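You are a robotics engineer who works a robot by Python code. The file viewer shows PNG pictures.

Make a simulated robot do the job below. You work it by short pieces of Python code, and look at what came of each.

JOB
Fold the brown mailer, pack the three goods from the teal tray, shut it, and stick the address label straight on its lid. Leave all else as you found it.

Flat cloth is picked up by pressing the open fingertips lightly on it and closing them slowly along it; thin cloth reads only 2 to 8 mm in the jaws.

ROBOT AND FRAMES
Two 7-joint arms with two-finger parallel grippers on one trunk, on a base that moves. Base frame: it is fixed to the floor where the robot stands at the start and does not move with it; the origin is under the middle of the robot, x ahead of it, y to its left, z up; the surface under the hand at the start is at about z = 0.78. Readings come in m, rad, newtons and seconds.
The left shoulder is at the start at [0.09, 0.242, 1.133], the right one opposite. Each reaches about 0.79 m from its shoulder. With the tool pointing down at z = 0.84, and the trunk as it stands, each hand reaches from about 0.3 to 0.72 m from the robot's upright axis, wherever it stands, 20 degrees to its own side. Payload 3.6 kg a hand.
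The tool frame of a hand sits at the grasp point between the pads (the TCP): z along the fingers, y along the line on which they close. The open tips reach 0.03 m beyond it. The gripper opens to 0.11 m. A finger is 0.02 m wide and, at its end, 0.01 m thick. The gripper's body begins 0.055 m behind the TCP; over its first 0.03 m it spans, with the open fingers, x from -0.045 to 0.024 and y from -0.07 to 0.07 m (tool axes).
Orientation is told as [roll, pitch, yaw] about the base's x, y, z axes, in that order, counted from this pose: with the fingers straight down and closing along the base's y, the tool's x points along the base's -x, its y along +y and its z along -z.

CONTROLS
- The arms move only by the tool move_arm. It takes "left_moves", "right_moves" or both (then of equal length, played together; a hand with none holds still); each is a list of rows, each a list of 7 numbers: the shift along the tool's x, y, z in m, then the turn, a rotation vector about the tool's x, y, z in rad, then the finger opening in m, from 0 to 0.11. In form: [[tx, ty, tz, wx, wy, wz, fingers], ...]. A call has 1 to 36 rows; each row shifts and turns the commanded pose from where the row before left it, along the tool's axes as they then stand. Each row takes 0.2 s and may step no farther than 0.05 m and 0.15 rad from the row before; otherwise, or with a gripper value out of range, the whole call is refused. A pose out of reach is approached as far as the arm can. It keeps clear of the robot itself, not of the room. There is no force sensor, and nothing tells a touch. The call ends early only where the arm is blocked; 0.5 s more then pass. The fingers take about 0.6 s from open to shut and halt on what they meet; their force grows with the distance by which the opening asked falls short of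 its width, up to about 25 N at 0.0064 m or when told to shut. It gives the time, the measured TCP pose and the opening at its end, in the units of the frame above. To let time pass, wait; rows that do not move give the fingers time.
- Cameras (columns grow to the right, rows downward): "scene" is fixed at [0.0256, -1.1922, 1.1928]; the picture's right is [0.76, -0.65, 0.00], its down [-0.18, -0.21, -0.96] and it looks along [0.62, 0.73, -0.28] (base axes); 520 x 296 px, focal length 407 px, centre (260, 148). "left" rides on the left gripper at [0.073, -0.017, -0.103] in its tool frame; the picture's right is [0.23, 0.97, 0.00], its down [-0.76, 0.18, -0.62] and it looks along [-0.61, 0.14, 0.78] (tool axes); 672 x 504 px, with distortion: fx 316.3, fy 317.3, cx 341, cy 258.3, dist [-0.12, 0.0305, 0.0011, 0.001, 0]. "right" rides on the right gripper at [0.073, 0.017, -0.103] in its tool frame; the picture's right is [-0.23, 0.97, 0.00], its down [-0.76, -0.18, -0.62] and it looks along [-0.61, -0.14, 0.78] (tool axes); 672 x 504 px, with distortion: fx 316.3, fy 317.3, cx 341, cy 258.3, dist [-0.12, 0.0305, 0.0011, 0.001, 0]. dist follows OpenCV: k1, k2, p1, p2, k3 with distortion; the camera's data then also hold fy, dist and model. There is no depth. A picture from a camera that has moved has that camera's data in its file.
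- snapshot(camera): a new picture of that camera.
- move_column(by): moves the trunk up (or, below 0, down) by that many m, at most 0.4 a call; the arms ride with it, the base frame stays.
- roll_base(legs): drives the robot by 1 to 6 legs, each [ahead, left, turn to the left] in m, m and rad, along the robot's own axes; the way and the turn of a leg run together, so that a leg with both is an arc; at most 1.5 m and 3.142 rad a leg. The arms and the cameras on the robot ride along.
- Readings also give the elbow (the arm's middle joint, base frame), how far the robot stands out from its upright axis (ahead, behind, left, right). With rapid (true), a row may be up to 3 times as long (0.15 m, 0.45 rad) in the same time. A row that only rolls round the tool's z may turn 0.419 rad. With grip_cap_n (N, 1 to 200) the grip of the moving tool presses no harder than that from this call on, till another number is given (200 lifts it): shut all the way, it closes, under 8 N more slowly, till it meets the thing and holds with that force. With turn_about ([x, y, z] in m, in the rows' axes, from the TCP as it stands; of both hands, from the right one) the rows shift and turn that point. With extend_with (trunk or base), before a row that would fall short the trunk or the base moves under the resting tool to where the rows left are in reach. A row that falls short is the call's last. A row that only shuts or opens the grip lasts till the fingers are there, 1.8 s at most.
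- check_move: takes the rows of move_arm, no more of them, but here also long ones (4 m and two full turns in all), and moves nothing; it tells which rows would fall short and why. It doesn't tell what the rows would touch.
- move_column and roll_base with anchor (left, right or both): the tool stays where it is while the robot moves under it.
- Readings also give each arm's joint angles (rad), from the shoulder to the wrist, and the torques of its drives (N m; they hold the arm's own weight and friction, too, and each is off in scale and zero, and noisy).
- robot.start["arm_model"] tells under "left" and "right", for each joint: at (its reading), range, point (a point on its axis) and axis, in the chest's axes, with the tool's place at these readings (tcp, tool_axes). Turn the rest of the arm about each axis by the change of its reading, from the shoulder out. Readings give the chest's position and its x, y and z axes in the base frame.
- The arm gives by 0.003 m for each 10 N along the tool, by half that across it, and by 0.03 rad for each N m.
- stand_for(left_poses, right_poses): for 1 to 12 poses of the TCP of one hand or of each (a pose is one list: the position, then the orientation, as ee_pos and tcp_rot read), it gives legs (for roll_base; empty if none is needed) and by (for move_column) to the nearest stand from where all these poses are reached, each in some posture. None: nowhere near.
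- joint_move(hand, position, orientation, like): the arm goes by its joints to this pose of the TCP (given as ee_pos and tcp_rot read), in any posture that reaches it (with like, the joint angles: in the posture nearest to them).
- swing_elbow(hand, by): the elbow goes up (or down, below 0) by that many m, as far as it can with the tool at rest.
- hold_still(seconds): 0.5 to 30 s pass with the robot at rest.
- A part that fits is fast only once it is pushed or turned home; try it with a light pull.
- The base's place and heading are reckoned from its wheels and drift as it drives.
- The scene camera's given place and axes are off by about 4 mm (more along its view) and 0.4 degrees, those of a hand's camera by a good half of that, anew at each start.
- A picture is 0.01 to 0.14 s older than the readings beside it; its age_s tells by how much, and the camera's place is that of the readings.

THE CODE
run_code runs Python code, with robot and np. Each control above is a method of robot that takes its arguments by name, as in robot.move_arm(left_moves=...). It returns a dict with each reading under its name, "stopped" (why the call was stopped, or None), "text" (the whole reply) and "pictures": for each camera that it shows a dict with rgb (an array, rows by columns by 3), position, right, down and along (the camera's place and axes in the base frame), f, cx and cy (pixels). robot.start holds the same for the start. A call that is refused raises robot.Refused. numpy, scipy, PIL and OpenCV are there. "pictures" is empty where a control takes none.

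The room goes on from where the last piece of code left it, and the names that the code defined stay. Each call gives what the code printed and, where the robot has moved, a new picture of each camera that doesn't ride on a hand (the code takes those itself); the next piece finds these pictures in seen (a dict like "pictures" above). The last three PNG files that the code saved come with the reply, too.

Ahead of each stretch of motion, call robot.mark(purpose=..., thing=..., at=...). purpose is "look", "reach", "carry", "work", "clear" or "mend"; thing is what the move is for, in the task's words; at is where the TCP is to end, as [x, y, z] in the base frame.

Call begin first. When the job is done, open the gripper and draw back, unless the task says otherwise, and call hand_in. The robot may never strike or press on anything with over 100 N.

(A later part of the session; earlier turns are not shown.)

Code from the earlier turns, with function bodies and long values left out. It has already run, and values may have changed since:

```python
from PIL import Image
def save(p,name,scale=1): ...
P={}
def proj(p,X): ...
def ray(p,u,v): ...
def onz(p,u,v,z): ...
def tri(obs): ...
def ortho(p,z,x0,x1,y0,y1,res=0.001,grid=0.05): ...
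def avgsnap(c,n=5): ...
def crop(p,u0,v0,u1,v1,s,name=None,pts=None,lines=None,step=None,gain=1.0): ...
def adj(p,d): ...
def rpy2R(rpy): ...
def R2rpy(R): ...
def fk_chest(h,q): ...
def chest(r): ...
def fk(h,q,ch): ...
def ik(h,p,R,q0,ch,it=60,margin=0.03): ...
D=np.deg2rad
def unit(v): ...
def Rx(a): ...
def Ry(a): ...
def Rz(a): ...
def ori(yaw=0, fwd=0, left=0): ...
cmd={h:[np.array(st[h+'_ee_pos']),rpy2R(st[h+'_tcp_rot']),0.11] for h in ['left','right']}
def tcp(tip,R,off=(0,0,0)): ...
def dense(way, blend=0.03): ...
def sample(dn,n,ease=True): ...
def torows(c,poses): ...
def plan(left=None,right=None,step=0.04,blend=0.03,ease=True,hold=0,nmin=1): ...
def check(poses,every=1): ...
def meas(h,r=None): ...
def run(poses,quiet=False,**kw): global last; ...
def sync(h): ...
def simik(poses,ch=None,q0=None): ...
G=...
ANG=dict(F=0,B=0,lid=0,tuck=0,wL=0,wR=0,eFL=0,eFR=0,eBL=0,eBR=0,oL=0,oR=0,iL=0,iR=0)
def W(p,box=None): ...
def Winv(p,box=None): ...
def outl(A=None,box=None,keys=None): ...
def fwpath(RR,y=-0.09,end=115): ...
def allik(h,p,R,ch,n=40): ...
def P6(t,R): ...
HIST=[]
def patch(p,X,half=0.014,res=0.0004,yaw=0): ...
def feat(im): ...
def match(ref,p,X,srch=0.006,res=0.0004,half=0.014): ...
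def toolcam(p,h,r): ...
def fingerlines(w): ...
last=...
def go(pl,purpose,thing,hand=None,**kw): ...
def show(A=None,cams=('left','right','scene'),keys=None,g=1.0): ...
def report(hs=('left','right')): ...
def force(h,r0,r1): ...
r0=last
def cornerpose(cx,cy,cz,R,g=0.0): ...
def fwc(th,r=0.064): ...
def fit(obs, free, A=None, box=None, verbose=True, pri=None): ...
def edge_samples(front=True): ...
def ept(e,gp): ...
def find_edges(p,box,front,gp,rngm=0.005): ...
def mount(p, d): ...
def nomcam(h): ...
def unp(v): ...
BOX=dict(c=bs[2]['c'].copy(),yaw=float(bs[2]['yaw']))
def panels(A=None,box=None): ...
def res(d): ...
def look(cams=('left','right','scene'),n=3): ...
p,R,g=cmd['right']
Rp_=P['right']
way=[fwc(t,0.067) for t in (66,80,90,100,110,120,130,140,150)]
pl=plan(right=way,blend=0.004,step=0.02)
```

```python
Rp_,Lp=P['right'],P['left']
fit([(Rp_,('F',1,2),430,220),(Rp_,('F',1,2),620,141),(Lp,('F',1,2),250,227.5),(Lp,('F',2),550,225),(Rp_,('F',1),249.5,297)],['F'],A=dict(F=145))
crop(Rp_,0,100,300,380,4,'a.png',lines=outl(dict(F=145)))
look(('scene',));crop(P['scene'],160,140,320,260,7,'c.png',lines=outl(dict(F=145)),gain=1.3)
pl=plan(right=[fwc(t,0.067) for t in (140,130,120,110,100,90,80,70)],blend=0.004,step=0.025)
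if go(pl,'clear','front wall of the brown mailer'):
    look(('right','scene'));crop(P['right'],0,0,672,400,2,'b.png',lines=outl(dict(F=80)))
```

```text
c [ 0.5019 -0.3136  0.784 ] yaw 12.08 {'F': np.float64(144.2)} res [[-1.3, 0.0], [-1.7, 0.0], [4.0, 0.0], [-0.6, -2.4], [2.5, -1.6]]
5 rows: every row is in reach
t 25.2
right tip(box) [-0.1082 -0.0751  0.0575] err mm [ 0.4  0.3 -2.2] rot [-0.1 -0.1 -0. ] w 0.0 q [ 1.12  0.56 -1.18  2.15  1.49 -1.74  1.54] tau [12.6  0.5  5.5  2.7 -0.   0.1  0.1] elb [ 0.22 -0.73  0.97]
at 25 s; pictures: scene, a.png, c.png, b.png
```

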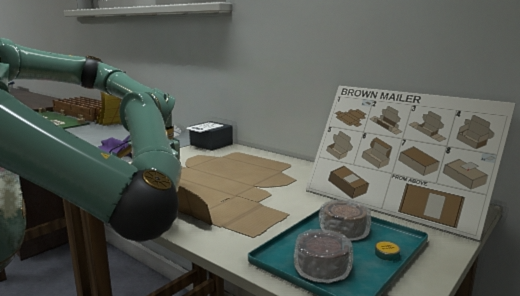

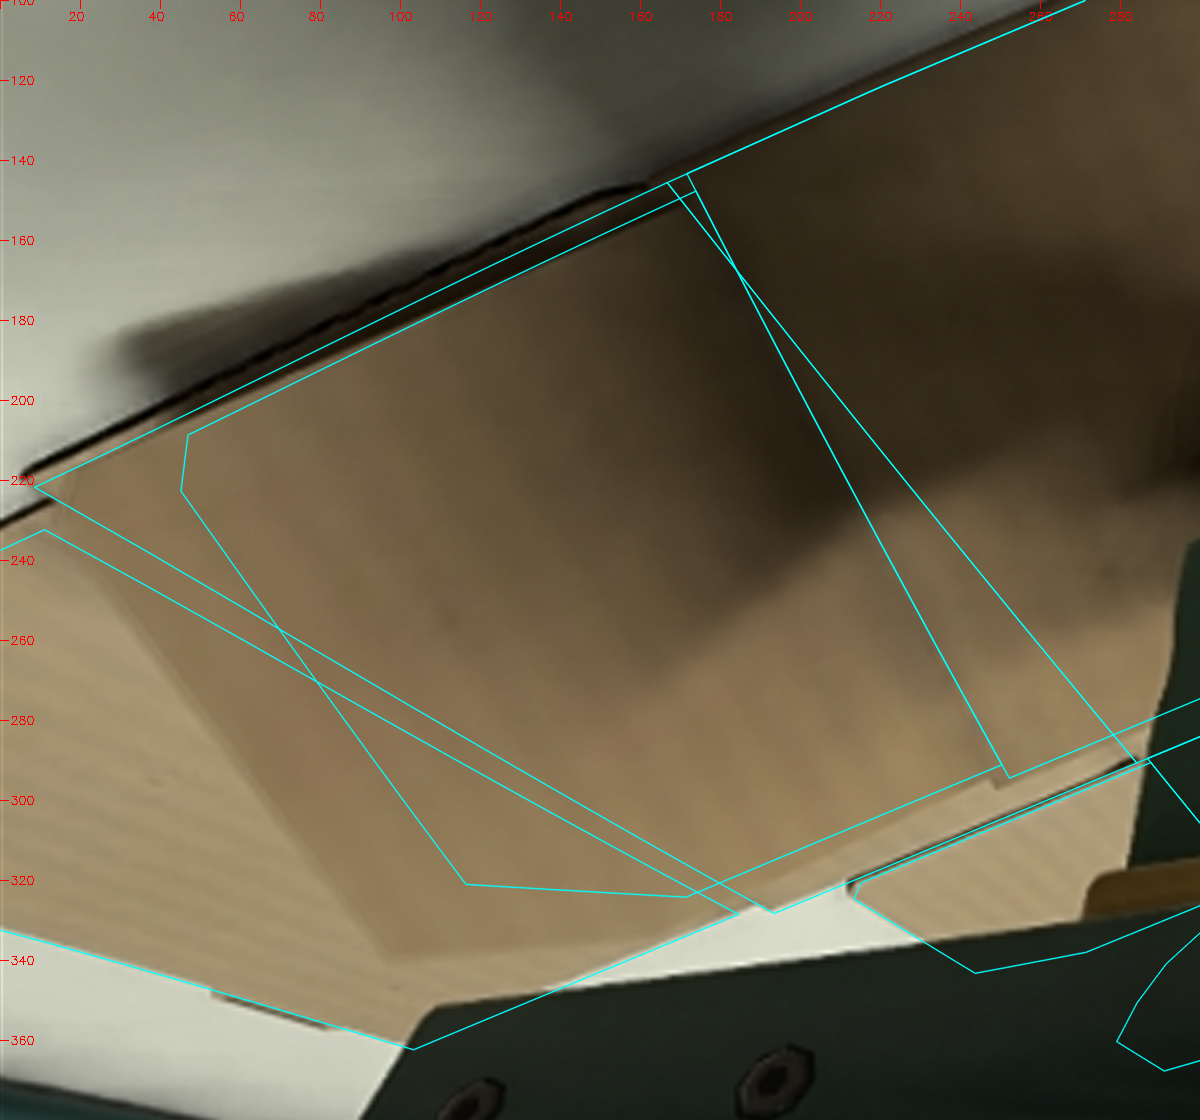

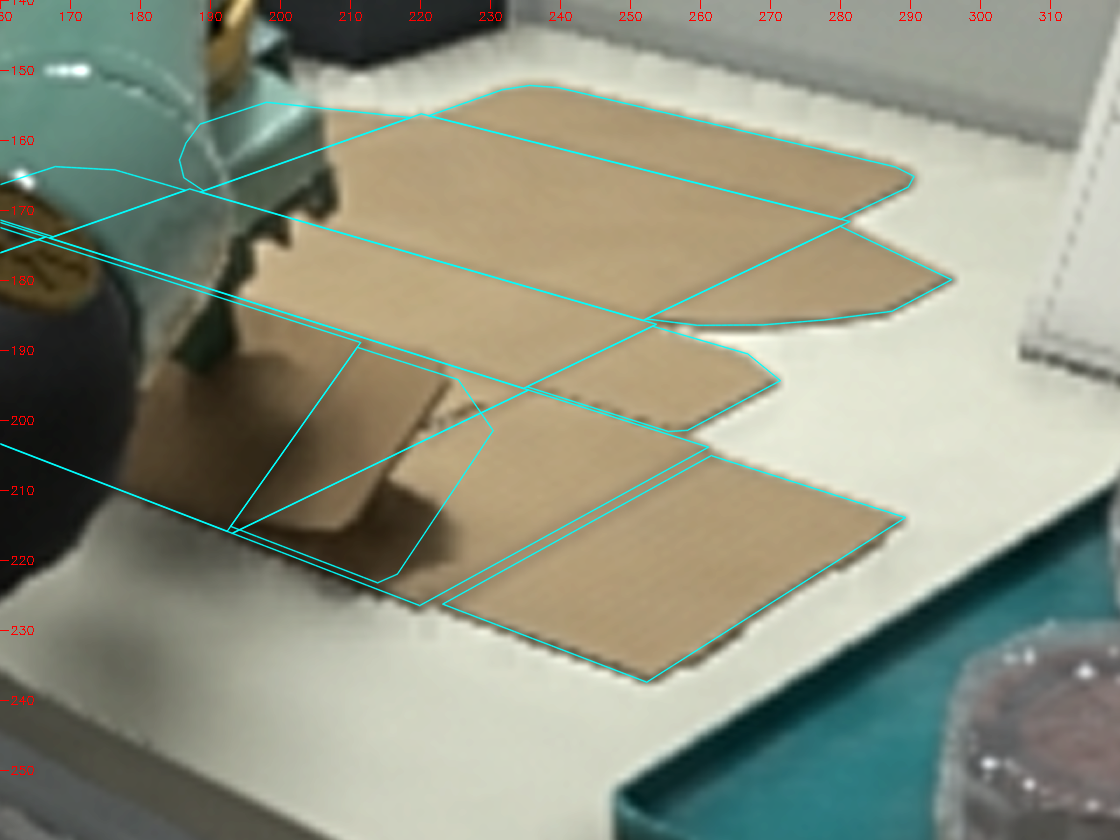

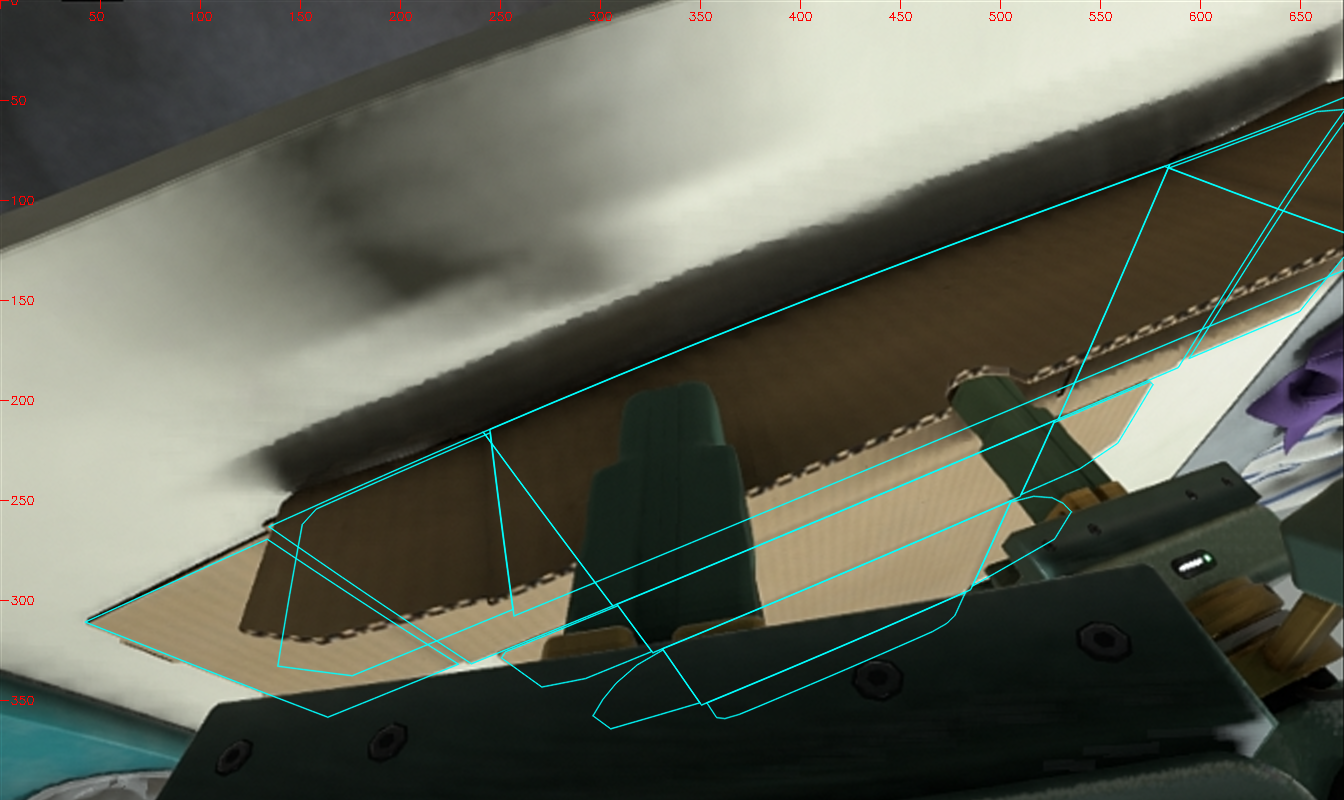

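```python
Rp_=P['right']
a_,b_=fit([(Rp_,('F',1,2),430,224),(Rp_,('F',1,2),600,155),(Rp_,('F',1),247,302.5),(Rp_,('eFR',3),120,316),(Rp_,('eFR',4),163,322)],['F','eFR'],A=dict(F=75))
crop(Rp_,80,180,400,350,4,'a.png',lines=outl(a_),gain=1.5)
crop(P['scene'],160,140,320,260,7,'c.png',lines=outl(a_),gain=1.3)
p,R=meas('right');print(Winv(p+R@[-0.01,0.01,0.03]),Winv(p+R@[-0.01,-0.01,0.03]),Winv(p+R@[-0.01,0.01,0.01]),Winv(panels(a_)['F'][1]))
```

```text
c [ 0.5019 -0.3136  0.784 ] yaw 12.08 {'F': np.float64(75.0), 'eFR': np.float64(-7.8)} res [[-1.1, 0.0], [0.1, 0.0], [3.2, -2.8], [-0.3, 0.9], [-3.0, 1.6]]
[-0.09895309 -0.06616035  0.06337239] [-0.09864337 -0.0854861   0.05823239] [-0.10575691 -0.07109612  0.08152029] [-0.09566901 -0.1312      0.07686971]
at 25 s; pictures: a.png, c.png
```

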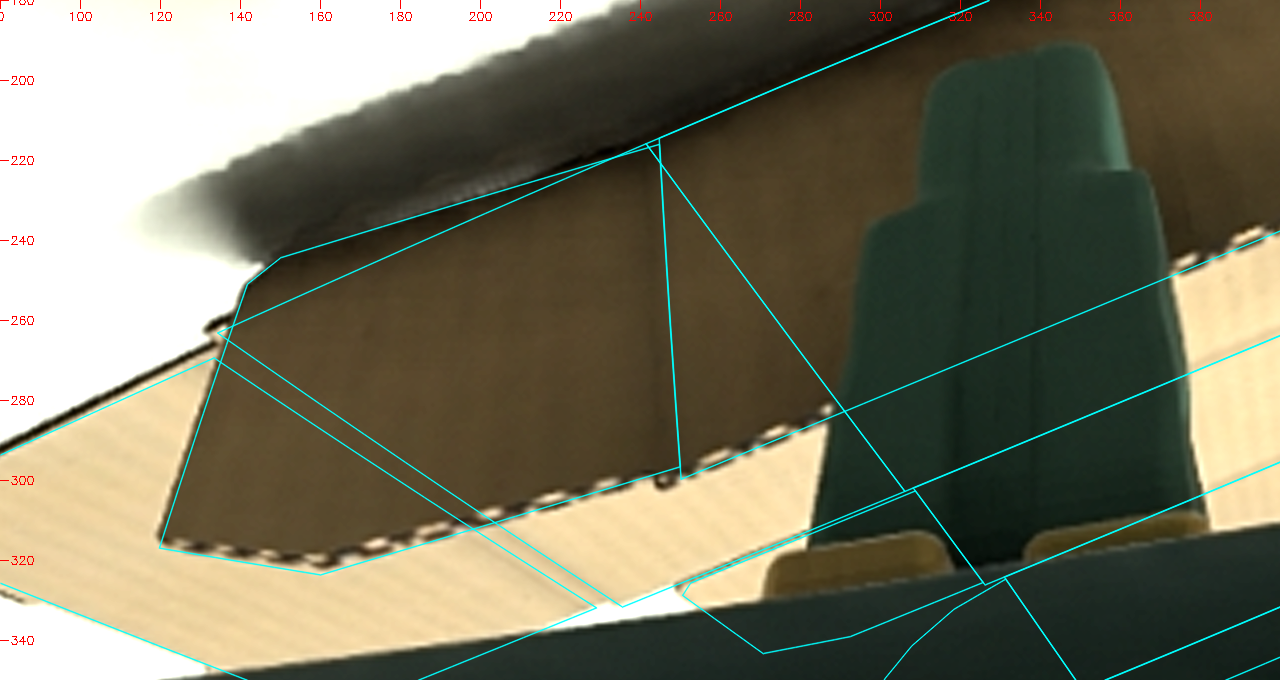

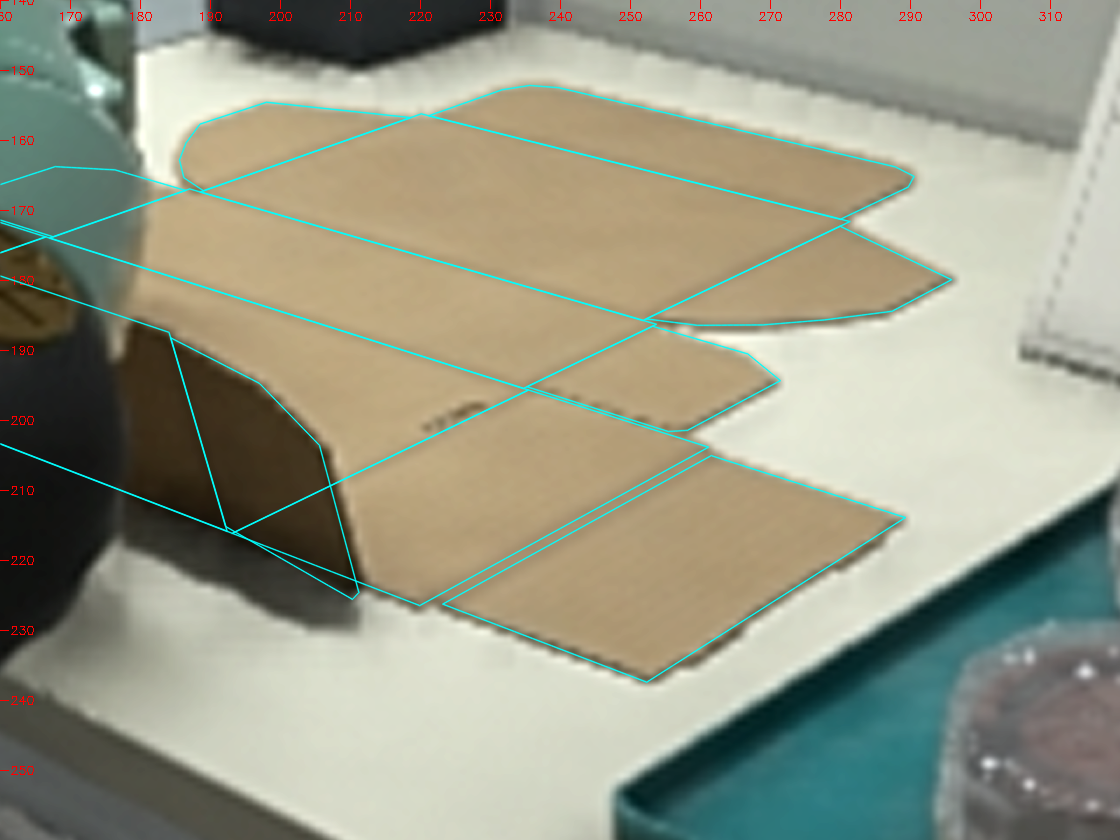

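```python
pl=plan(right=[fwc(t,0.067) for t in (80,90,100,110,120,130,140,148)],blend=0.004,step=0.025)
if go(pl,'work','front wall of the brown mailer'):
    look(('right',));pA=P['right']
    for i in range(3):
        last=robot.hold_still(seconds=2.0);report(['right'])
    look(('right',));pB=P['right']
    Image.fromarray(np.vstack([crop(pA,0,130,672,370,2,lines=outl(dict(F=144,eFR=-20),keys=['F','eFR'])),crop(pB,0,130,672,370,2,lines=outl(dict(F=144,eFR=-20),keys=['F','eFR']))])).save('a.png')
    pl=plan(right=[fwc(t,0.067) for t in (140,130,120,110,100,90,80,72)],blend=0.004,step=0.025)
    if go(pl,'clear','front wall of the brown mailer'):
        look(('right','scene'));crop(P['right'],0,0,672,400,2,'b.png',lines=outl(dict(F=80,eFR=-8)))
```

```text
5 rows: every row is in reach
t 26.7
right tip(box) [-0.0301 -0.0762  0.0351] err mm [-1.6 -1.3  2.9] rot [ 0.  -0.1  0. ] w 0.0 q [ 1.12  0.4  -1.14  1.8   1.45 -1.66  1.3 ] tau [12.4  1.2  5.   1.4 -1.   0.2  0.1] elb [ 0.25 -0.69  0.97]
right tip(box) [-0.0293 -0.0764  0.0354] err mm [-0.8 -1.3  3.2] rot [ 0.  -0.1 -0.1] w 0.0 q [ 1.12  0.4  -1.14  1.8   1.45 -1.65  1.3 ] tau [13.   1.2  5.   1.4 -0.8 -0.   0.1] elb [ 0.25 -0.69  0.97]
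right tip(box) [-0.0293 -0.0764  0.0354] err mm [-0.8 -1.3  3.2] rot [ 0.  -0.1 -0.1] w 0.0 q [ 1.12  0.4  -1.14  1.8   1.45 -1.65  1.3 ] tau [13.   1.1  5.   1.5 -0.8 -0.   0.1] elb [ 0.25 -0.69  0.97]
right tip(box) [-0.0293 -0.0764  0.0354] err mm [-0.8 -1.3  3.2] rot [ 0.  -0.1 -0.1] w 0.0 q [ 1.12  0.4  -1.14  1.8   1.45 -1.65  1.3 ] tau [13.   1.1  5.   1.6 -0.8 -0.   0.1] elb [ 0.25 -0.69  0.97]
5 rows: every row is in reach
t 34.4
right tip(box) [-0.1077 -0.0754  0.0613] err mm [-1.2 -0.3  0.9] rot [-0.1 -0.1 -0.1] w 0.0 q [ 1.12  0.56 -1.18  2.15  1.5  -1.75  1.54] tau [12.7  1.   5.5  2.6 -0.   0.1  0.1] elb [ 0.22 -0.73  0.97]
at 34 s; pictures: scene, a.png, b.png
```

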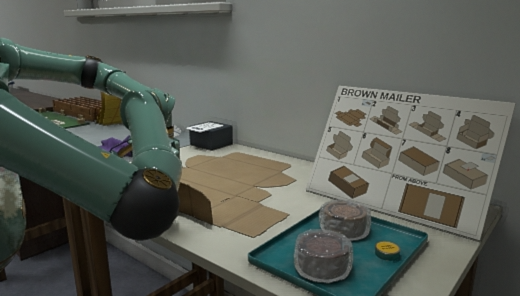

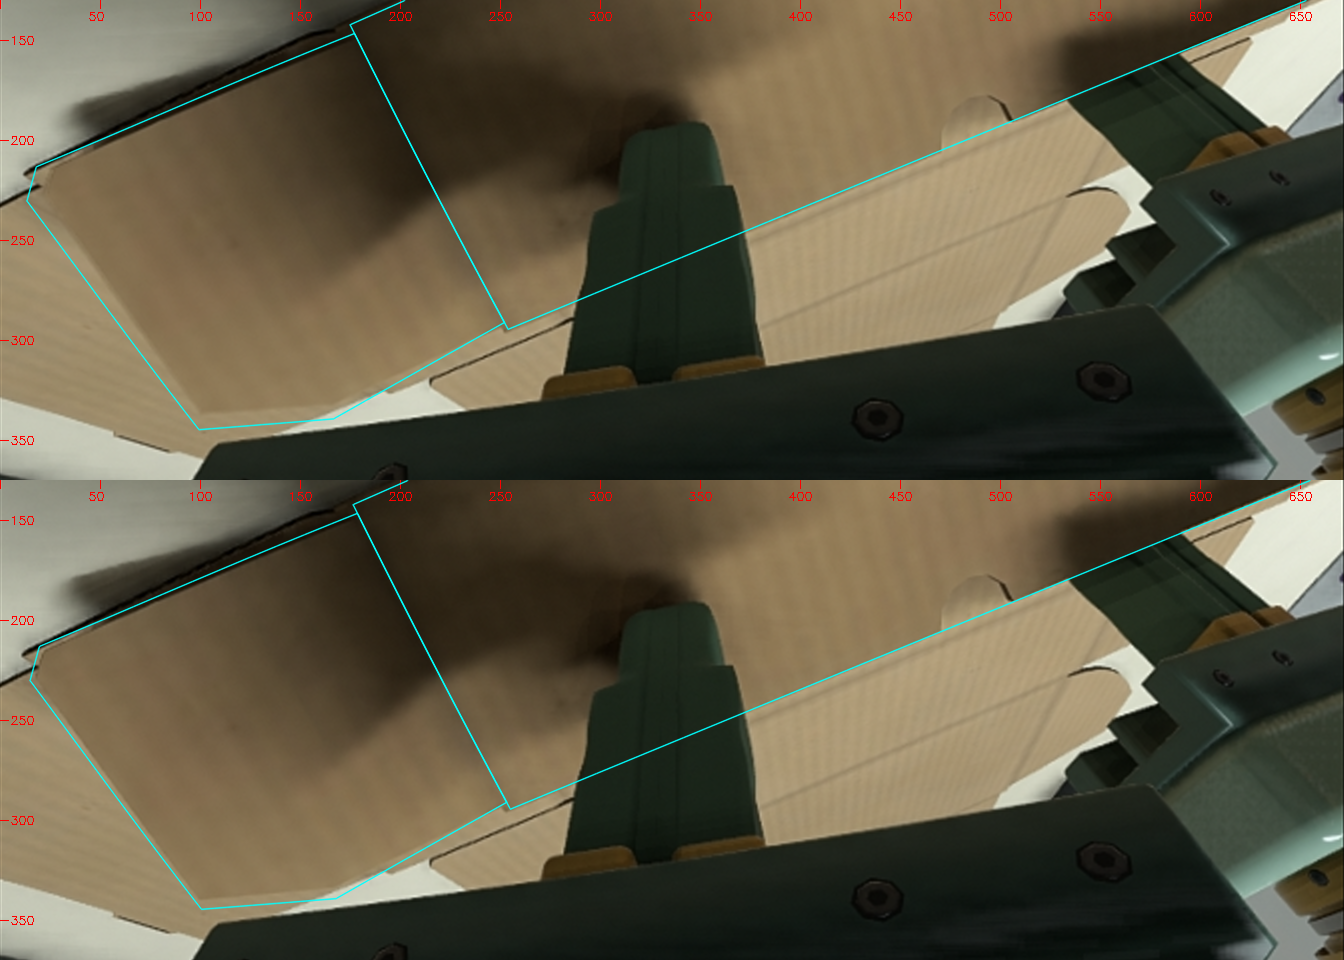

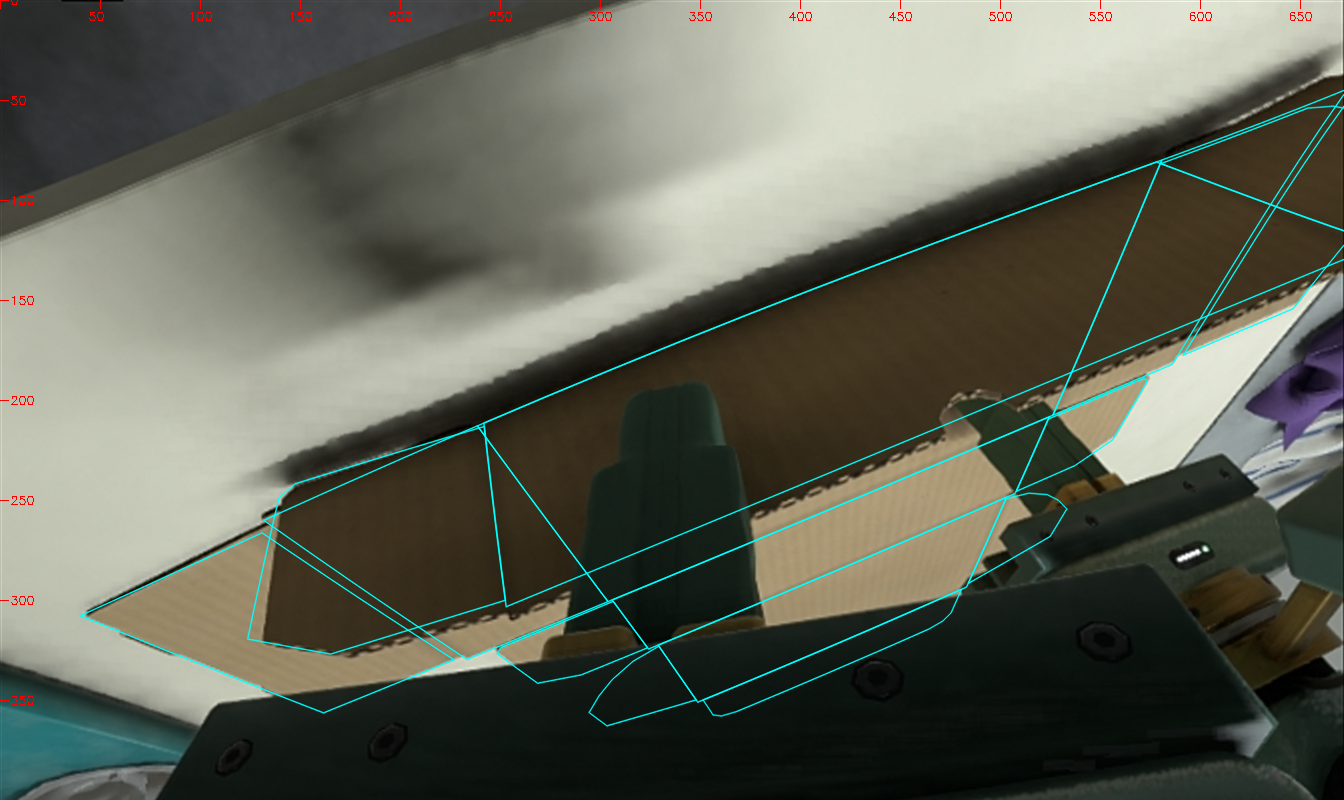

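```python
Rp_=P['right']
a_,b_=fit([(Rp_,('F',1,2),430,237),(Rp_,('F',1,2),600,167),(Rp_,('F',1),254,310),(Rp_,('eFR',3),131,321),(Rp_,('eFR',4),173,328)],['F','eFR'],A=dict(F=85))
crop(Rp_,80,180,400,350,4,'a.png',lines=outl(a_),gain=1.5)
crop(P['scene'],160,140,320,260,7,'c.png',lines=outl(a_),gain=1.3)
crop(Rp_,450,0,672,220,5,'b.png',lines=outl(dict(a_,eFL=-8)),gain=1.5)
```

```text
c [ 0.5019 -0.3136  0.784 ] yaw 12.08 {'F': np.float64(83.8), 'eFR': np.float64(-8.6)} res [[0.2, 0.0], [1.3, 0.0], [3.5, -1.7], [-2.7, 2.3], [-2.0, 3.6]]
at 34 s; pictures: a.png, c.png, b.png
```

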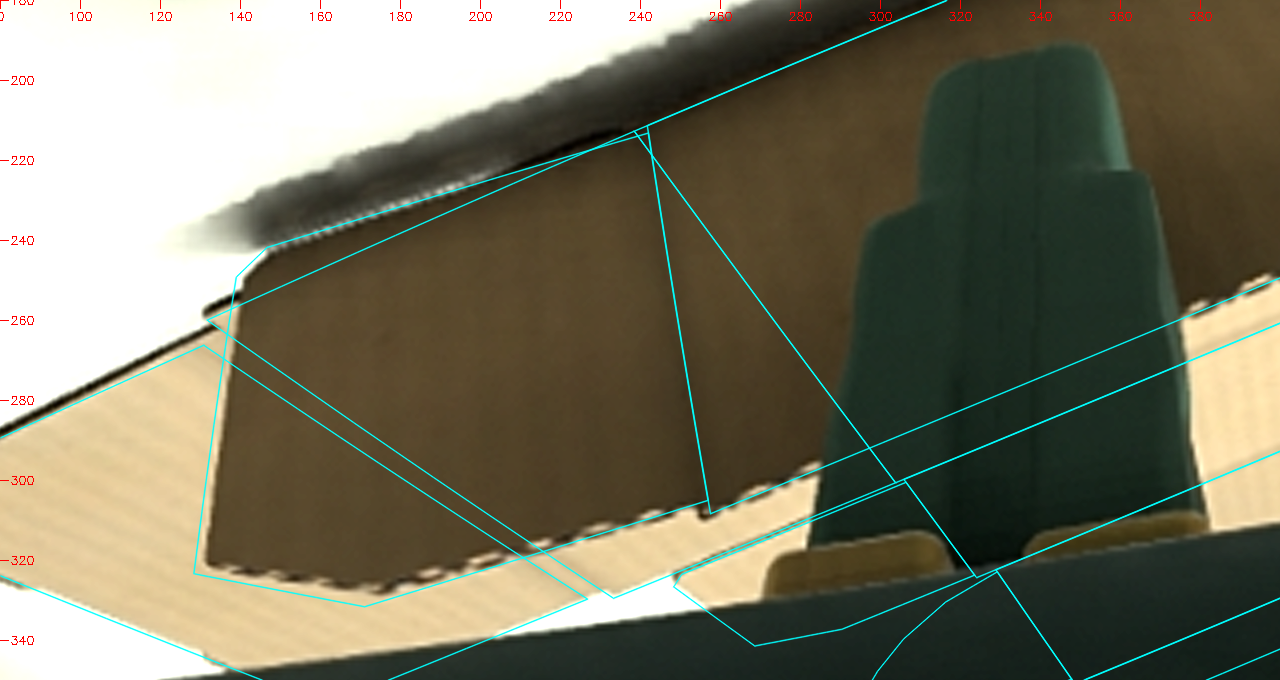

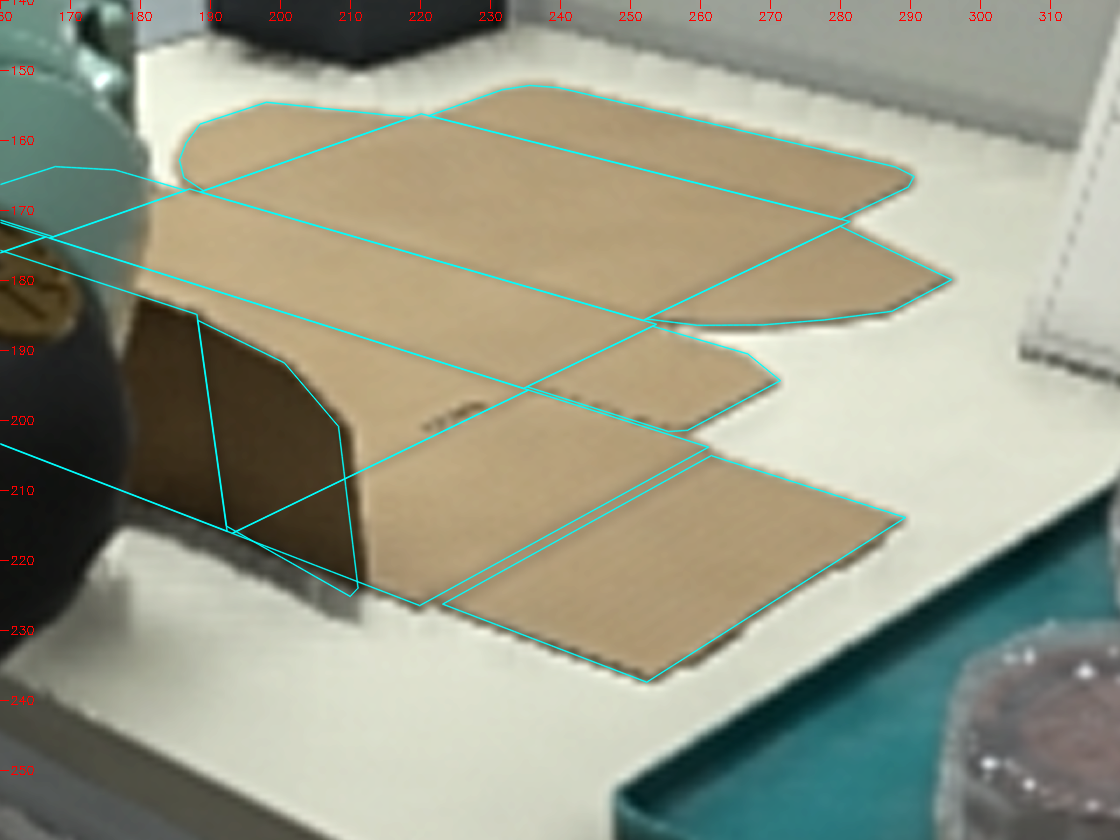

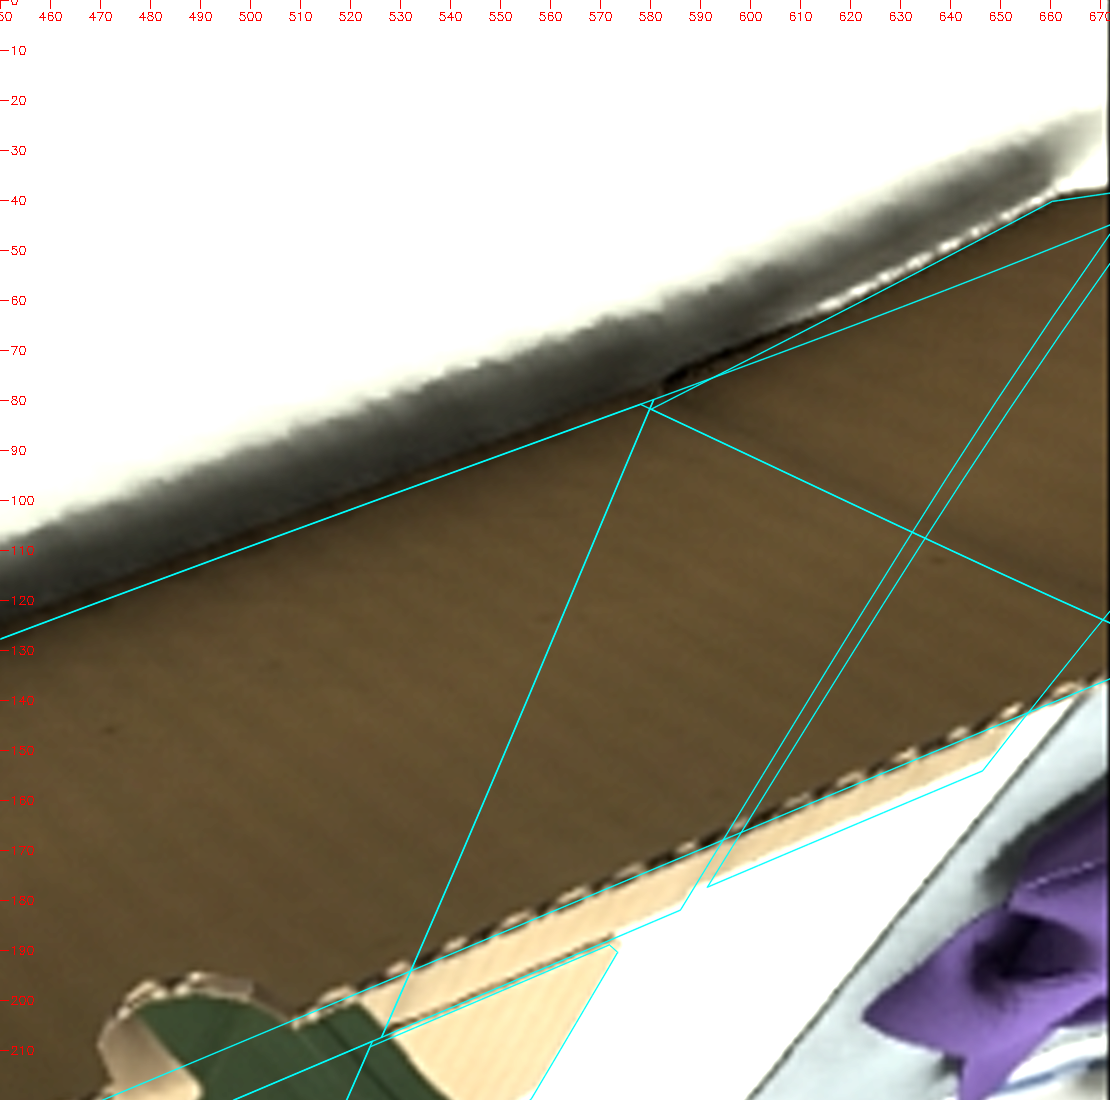

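```python
ANG.update(F=84,eFR=-8,eFL=-8)
from matplotlib.path import Path as MPath
```

```text
Traceback (most recent call last):
  File "code37", line 3, in <module>
    from matplotlib.path import Path as MPath
ModuleNotFoundError: No module named 'matplotlib'
at 34 s; pictures: none, as the robot has not moved
```

```python
ANG.update(F=84,eFR=-8,eFL=-8)
def boxpts(lo,hi,d=0.005):
    g=[np.linspace(lo[i],hi[i],max(2,int((hi[i]-lo[i])/d)+1)) for i in range(3)]
    X=np.stack(np.meshgrid(*g,indexing='ij'),-1).reshape(-1,3)
    on=((np.abs(X-lo)<1e-9)|(np.abs(X-hi)<1e-9)).any(1);return X[on]
def cyl(r,z0,z1): return np.array([(r*np.cos(t),r*np.sin(t),z) for t in np.linspace(0,6.28,40) for z in np.arange(z0,z1,0.006)])
def handboxes(h,w):
    s=1 if h=='left' else -1;B={}
    for nm,sg in (('fP',1),('fM',-1)):
        for i,(z0,z1,t) in enumerate([(0.008,0.03,0.0105),(-0.02,0.008,0.016),(-0.055,-0.02,0.019)]):
            ys=sorted([sg*w/2,sg*(w/2+t)]);B[nm+str(i)]=(np.array([-0.0105,ys[0],z0]),np.array([0.0105,ys[1],z1]))
    B['body']=(np.array([-0.045,-0.07,-0.115]),np.array([0.024,0.07,-0.055]))
    B['cam']=(np.array([0.058,-0.017*s-0.02,-0.135]),np.array([0.1,-0.017*s+0.02,-0.093]))
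    return B
_HP={}
def handpts(h,w):
    k=(h,round(w,3))
    if k not in _HP:
        d={n:boxpts(lo,hi,0.003 if n[0]=='f' else 0.006) for n,(lo,hi) in handboxes(h,k[1]).items()};d['wrist']=cyl(0.042,-0.23,-0.115);_HP[k]=d
    return _HP[k]
def polydist(X,poly):
    o=poly[0];u=unit(poly[1]-o);n=unit(np.cross(u,poly[-1]-o+1e-9*(poly[2]-o)));v=np.cross(n,u)
    Q=np.c_[(poly-o)@u,(poly-o)@v];Y=np.c_[(X-o)@u,(X-o)@v];dn=(X-o)@n
    dmin=np.full(len(X),9.);ins=np.zeros(len(X),bool)
    for i in range(len(Q)):
        p,q=Q[i],Q[(i+1)%len(Q)];e=q-p;t=np.clip(((Y-p)@e)/(e@e),0,1);dmin=np.minimum(dmin,np.linalg.norm(Y-p-t[:,None]*e,axis=1))
        ins^=((p[1]>Y[:,1])!=(q[1]>Y[:,1]))&(Y[:,0]<p[0]+(Y[:,1]-p[1])*e[0]/(e[1]+1e-12))
    return np.where(ins,np.abs(dn),np.hypot(dn,dmin))
def clear(h,pose,pn,thr=0.008,extra=None):
    p,R,w=pose;out={}
    for n,X in handpts(h,w).items():
        X=p+X@R.T;nn=n[:2] if n[0]=='f' else n
        for k,poly in {**pn,**(extra or {})}.items():
            d=polydist(X,poly).min()
            if d<thr: out[nn+'-'+k]=min(out.get(nn+'-'+k,99),round(d*1000))
        z=X[:,2].min()-0.7824
        if z<thr: out[nn+'-table']=min(out.get(nn+'-table',99),round(z*1000))
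    return out
def handlines(h,pose):
    p,R,w=pose;Ls=[]
    for lo,hi in handboxes(h,w).values():
        c=lambda i,j,k:p+R@np.array([(lo,hi)[i][0],(lo,hi)[j][1],(lo,hi)[k][2]])
        Ls+=[[c(0,0,k),c(1,0,k),c(1,1,k),c(0,1,k),c(0,0,k)] for k in (0,1)]+[[c(i,j,0),c(i,j,1)] for i in (0,1) for j in (0,1)]
    return Ls
LABEL={'label':np.array([[0.745,-0.038,0.857],[0.734,0.037,0.857],[0.85,0.055,0.857],[0.86,-0.02,0.857]]),'disp':np.array([[0.78,-0.052,0.782],[0.763,0.063,0.782],[0.763,0.063,0.855],[0.78,-0.052,0.855]])}
pL=(*meas('left'),0.0)
crop(adj(HIST[2]['scene'],np.zeros(6)),110,80,200,200,9,'a.png',lines=handlines('left',(pL[0]+[0,0,0.011],pL[1],0)),gain=1.4)
crop(P['right'],420,130,672,380,4,'b.png',lines=handlines('left',pL),gain=1.4)
crop(P['right'],250,160,450,340,5,'c.png',lines=handlines('right',(*meas('right'),0.0))[:36],gain=2)
```

```text
at 34 s; pictures: a.png, b.png, c.png
```

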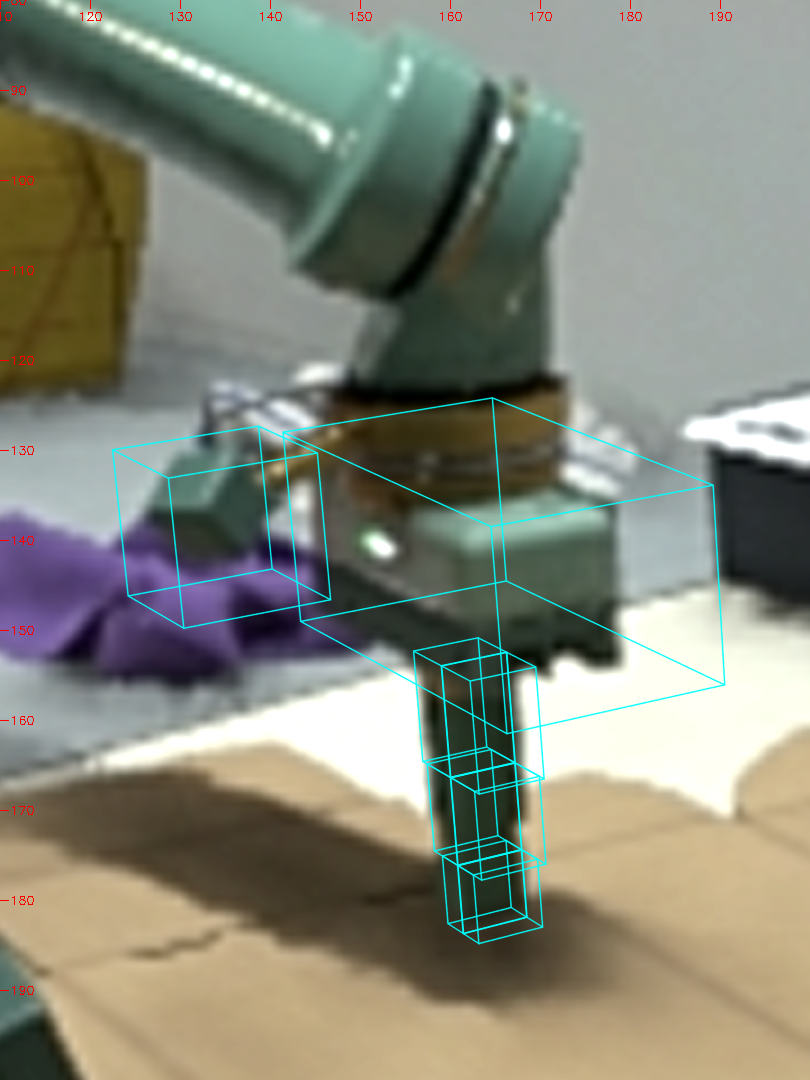

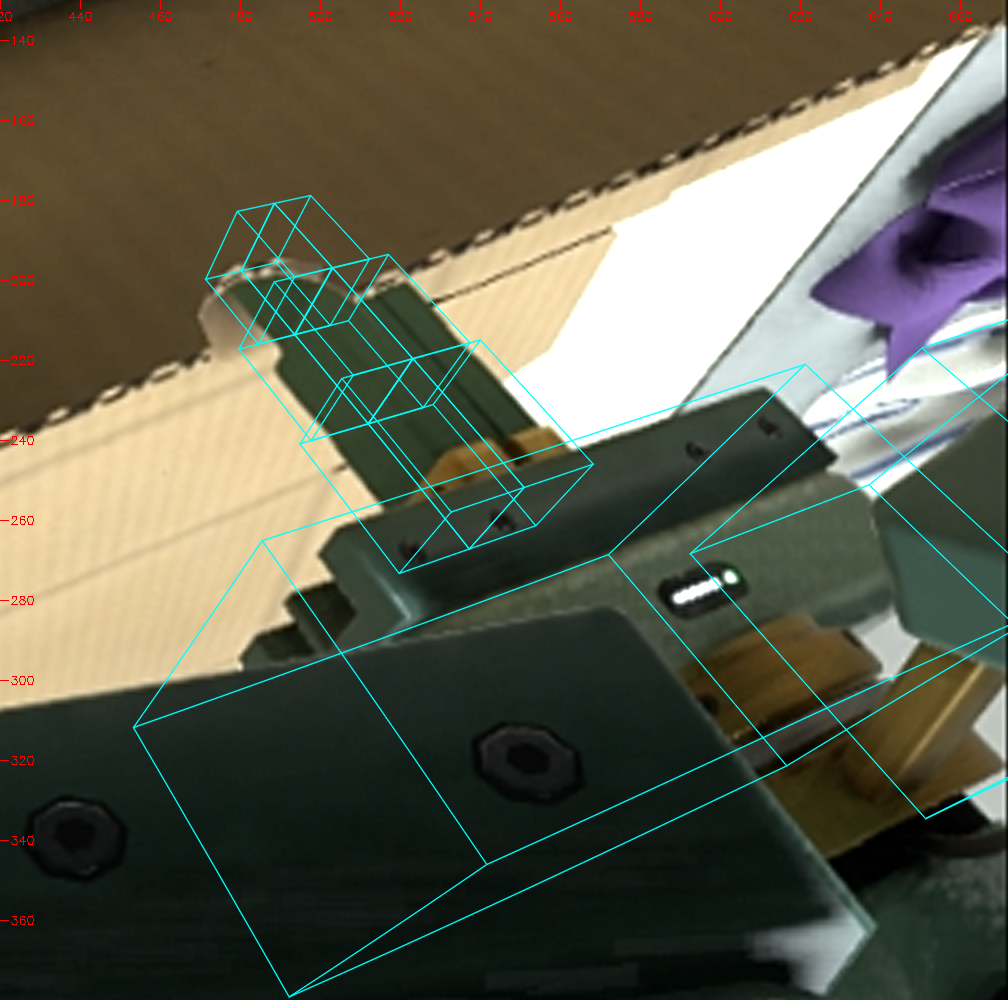

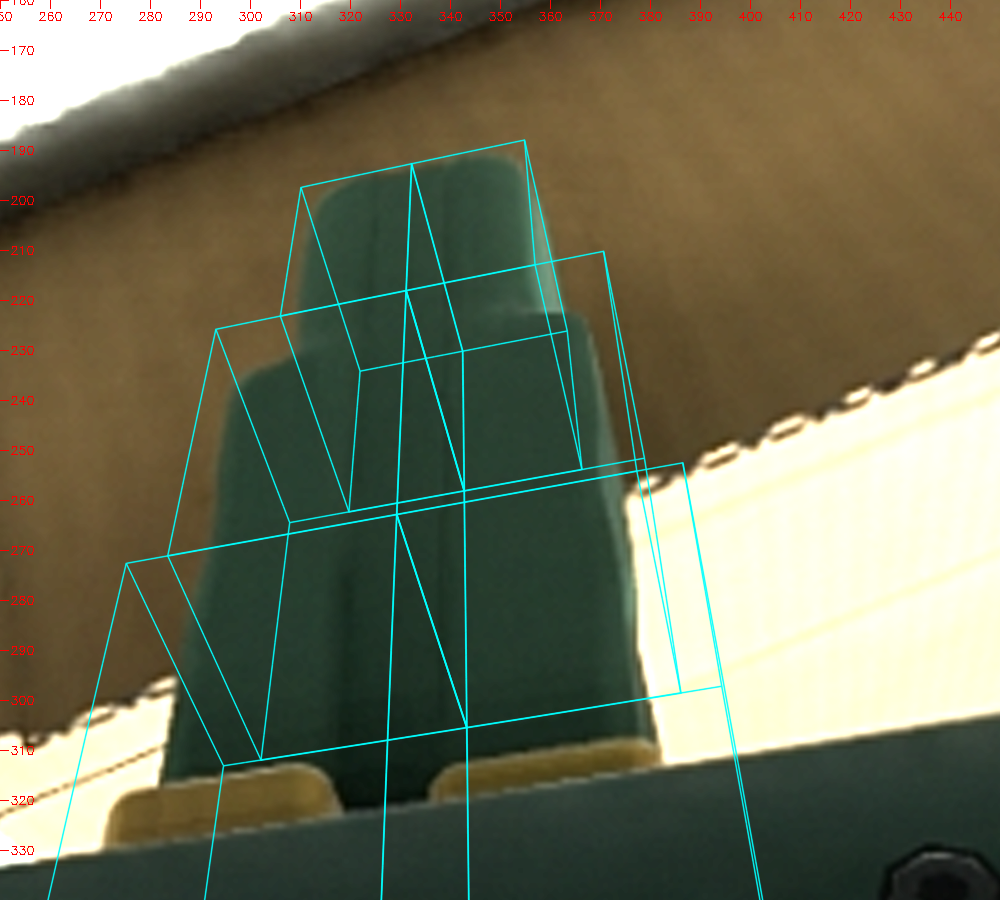

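```python
def handboxes(h,w):
    s=1 if h=='left' else -1;B={}
    for nm,sg in (('fP',1),('fM',-1)):
        for i,(z0,z1,t) in enumerate([(0.004,0.03,0.0103),(-0.02,0.004,0.0148),(-0.055,-0.02,0.0165)]):
            ys=sorted([sg*w/2,sg*(w/2+t)]);B[nm+str(i)]=(np.array([-0.01,ys[0],z0]),np.array([0.01,ys[1],z1]))
    B['body']=(np.array([-0.045,-0.062,-0.10]),np.array([0.024,0.062,-0.055]))
    B['cam']=(np.array([0.06,-0.017*s-0.018,-0.13]),np.array([0.097,-0.017*s+0.018,-0.093]))
    return B
def handpts(h,w):
    k=(h,round(w,3))
    if k not in _HP:
        d={n:boxpts(lo,hi,0.003 if n[0]=='f' else 0.006) for n,(lo,hi) in handboxes(h,k[1]).items()};d['wrist']=cyl(0.038,-0.23,-0.1);_HP[k]=d
    return _HP[k]
_HP.clear()
def bp(tip,R,g,box=None,off=(0,0,0)):
    box=box or BOX;Rw=Rz(box['yaw'])@R;return (tcp(W(tip,box),Rw,np.array(off,float)),Rw,g)
def dirR(d,cam=(-1,0,0)):
    z=unit(d);x=unit(np.asarray(cam,float)-z*(z@np.asarray(cam,float)));return np.array([x,np.cross(z,x),z]).T
BT=dict(c=np.array([0.457,-0.312,0.784]),yaw=2.0)
def chainpt(th,r,y,n=0): return np.array([G['a']+r*np.cos(D(th))-n*np.sin(D(th)),y,r*np.sin(D(th))+n*np.cos(D(th))])
Lway=[(0,bp([0.232,0.150,0.012],dirR([0.22,-0.72,-0.66]),0,BT)),
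 (25,bp(chainpt(25,0.16,0.148,-0.032),dirR([0.2,-0.85,-0.48]),0,BT)),
 (45,bp(chainpt(45,0.16,0.145,-0.02),dirR([0.1,-0.95,-0.28]),0,BT)),
 (60,bp(chainpt(60,0.155,0.142,-0.012),dirR([-0.1,-0.98,-0.18]),0,BT)),
 (72,bp(chainpt(72,0.135,0.125,-0.011),dirR([-0.27,-0.94,-0.2]),0,BT)),
 (80,bp(chainpt(80,0.10,0.105,-0.011),dirR([-0.3,-0.92,-0.26]),0,BT)),
 (90,bp(chainpt(90,0.066,0.105,-0.011),dirR([-0.3,-0.87,-0.38]),0,BT)),
 (115,bp(chainpt(115,0.062,0.105,-0.012),dirR([-0.33,-0.75,-0.57]),0,BT)),
 (144,bp(chainpt(144,0.060,0.105,-0.011),dirR([-0.35,-0.6,-0.72]),0,BT))]
for th,ps in Lway:
    A=dict(B=th,lid=min(0,(111-th)),eBL=-20 if th>140 else 0)
    print(th,clear('left',ps,panels(A,BT),0.015,LABEL))
Rpin=ori(90)
Rway=[bp([-0.105,-0.05,0.105],ori(25,12,10),0.02),bp([-0.083,0.045,0.105],ori(80,0,0),0.04),bp([-0.079,0.058,0.07],Rpin,0.04),bp([-0.077,0.058,0.022],Rpin,0.04)]
Lw=[bp([0.03,0.10,0.05],ori(-10,3,-8),0.0),bp([0.17,0.26,0.09],dirR([0.2,-0.65,-0.72]),0,BT),bp([0.232,0.255,0.04],dirR([0.22,-0.72,-0.66]),0,BT)]
pl=plan(left=Lw,right=Rway,blend=0.025)
check(pl);simik(pl)
for i in range(len(pl['left'])): print(i,clear('right',pl['right'][i],panels(),0.008),clear('left',pl['left'][i],panels(),0.012,LABEL))
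check(plan(left=Lw+[p for _,p in Lway],blend=0.01))
```

```text
0 {'fP-wL': 3, 'fP-table': 5, 'fM-wL': 11, 'fM-table': 12}
25 {'fP-wL': 0, 'fM-wL': 0}
45 {'fP-wL': 0, 'fM-wL': 0}
60 {'fP-wL': 3, 'fM-wL': 0}
72 {'fP-lid': 4, 'fP-wL': 2, 'fM-lid': 2, 'fM-wL': 0, 'body-wL': 5}
80 {'fP-B': 10, 'fP-lid': 1, 'fP-wL': 6, 'fM-lid': 0, 'fM-wL': 5, 'body-wL': 0}
90 {'fP-B': 1, 'fP-eBL': 8, 'fP-lid': 9, 'fP-wL': 10, 'fM-B': 1, 'fM-eBL': 9, 'fM-lid': 3, 'fM-wL': 8, 'body-eBL': 14, 'body-wL': 14}
115 {'fP-B': 1, 'fP-eBL': 11, 'fP-lid': 12, 'fM-B': 4, 'fM-lid': 9, 'cam-wL': 9}
144 {'fP-B': 2, 'fP-eBL': 14, 'fP-lid': 13, 'fM-B': 8, 'fM-lid': 13}
16 rows: every row is in reach
left worst 0.0001 min [ 1.24  0.65 -1.7   1.06  1.78 -1.59  0.29] max [ 1.59  1.28 -1.27  1.95  2.6  -1.06  1.86] end [ 1.24  1.02 -1.27  1.06  2.6  -1.15  0.29]
right worst 0.0 min [ 1.15 -0.11 -1.36  1.49  1.55 -2.27  0.27] max [ 1.47  0.54 -1.19  2.13  2.09 -1.78  1.51] end [ 1.23 -0.11 -1.34  1.49  1.8  -2.23  0.27]
0 {} {'fP-base': 0, 'fP-table': 2, 'fM-base': 0, 'fM-table': 2}
1 {} {}
2 {} {}
3 {} {}
4 {} {}
5 {} {}
6 {} {}
7 {} {}
8 {} {}
9 {} {}
10 {} {}
11 {} {}
12 {} {}
13 {} {}
14 {} {}
15 {} {}
26 rows: every row is in reach
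at 34 s; pictures: scene
```

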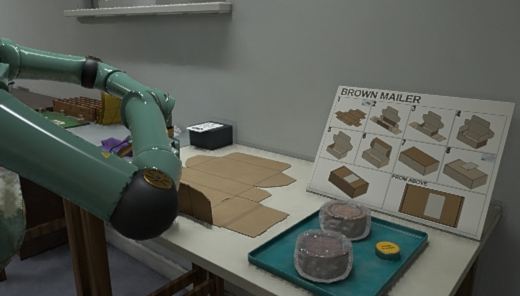

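```python
p,R,g=cmd['left']
pl=plan(left=[(p+[0,0,0.03],R,0.0)]+Lw,right=Rway,blend=0.02)
print([clear('left',q,panels(),0.002) for q in pl['left'][:3]])
if go(pl,'reach','front wall of the brown mailer'): show()
```

```text
[{}, {}, {}]
16 rows: every row is in reach
t 38.4
left tip(box) [0.2292 0.2212 0.042 ] err mm [-0.2 -0.4  2. ] rot [ 0.1 -0.1 -0. ] w 0.0 q [ 1.22  1.03 -1.22  1.08  2.56 -1.15  0.32] tau [17.6  7.8  1.5  1.6  0.4  0.4 -0.1] elb [0.35 0.15 1.05]
right tip(box) [-0.0772  0.0591  0.0235] err mm [-0.4  1.   1.5] rot [ 0.1  0.1 -0.2] w 0.0398 q [ 1.24 -0.11 -1.34  1.5   1.81 -2.23  0.29] tau [13.5 -2.8  5.5  3.5 -0.  -0.   0.1] elb [ 0.31 -0.54  0.98]
at 38 s; pictures: scene, a.png, b.png, c.png
```

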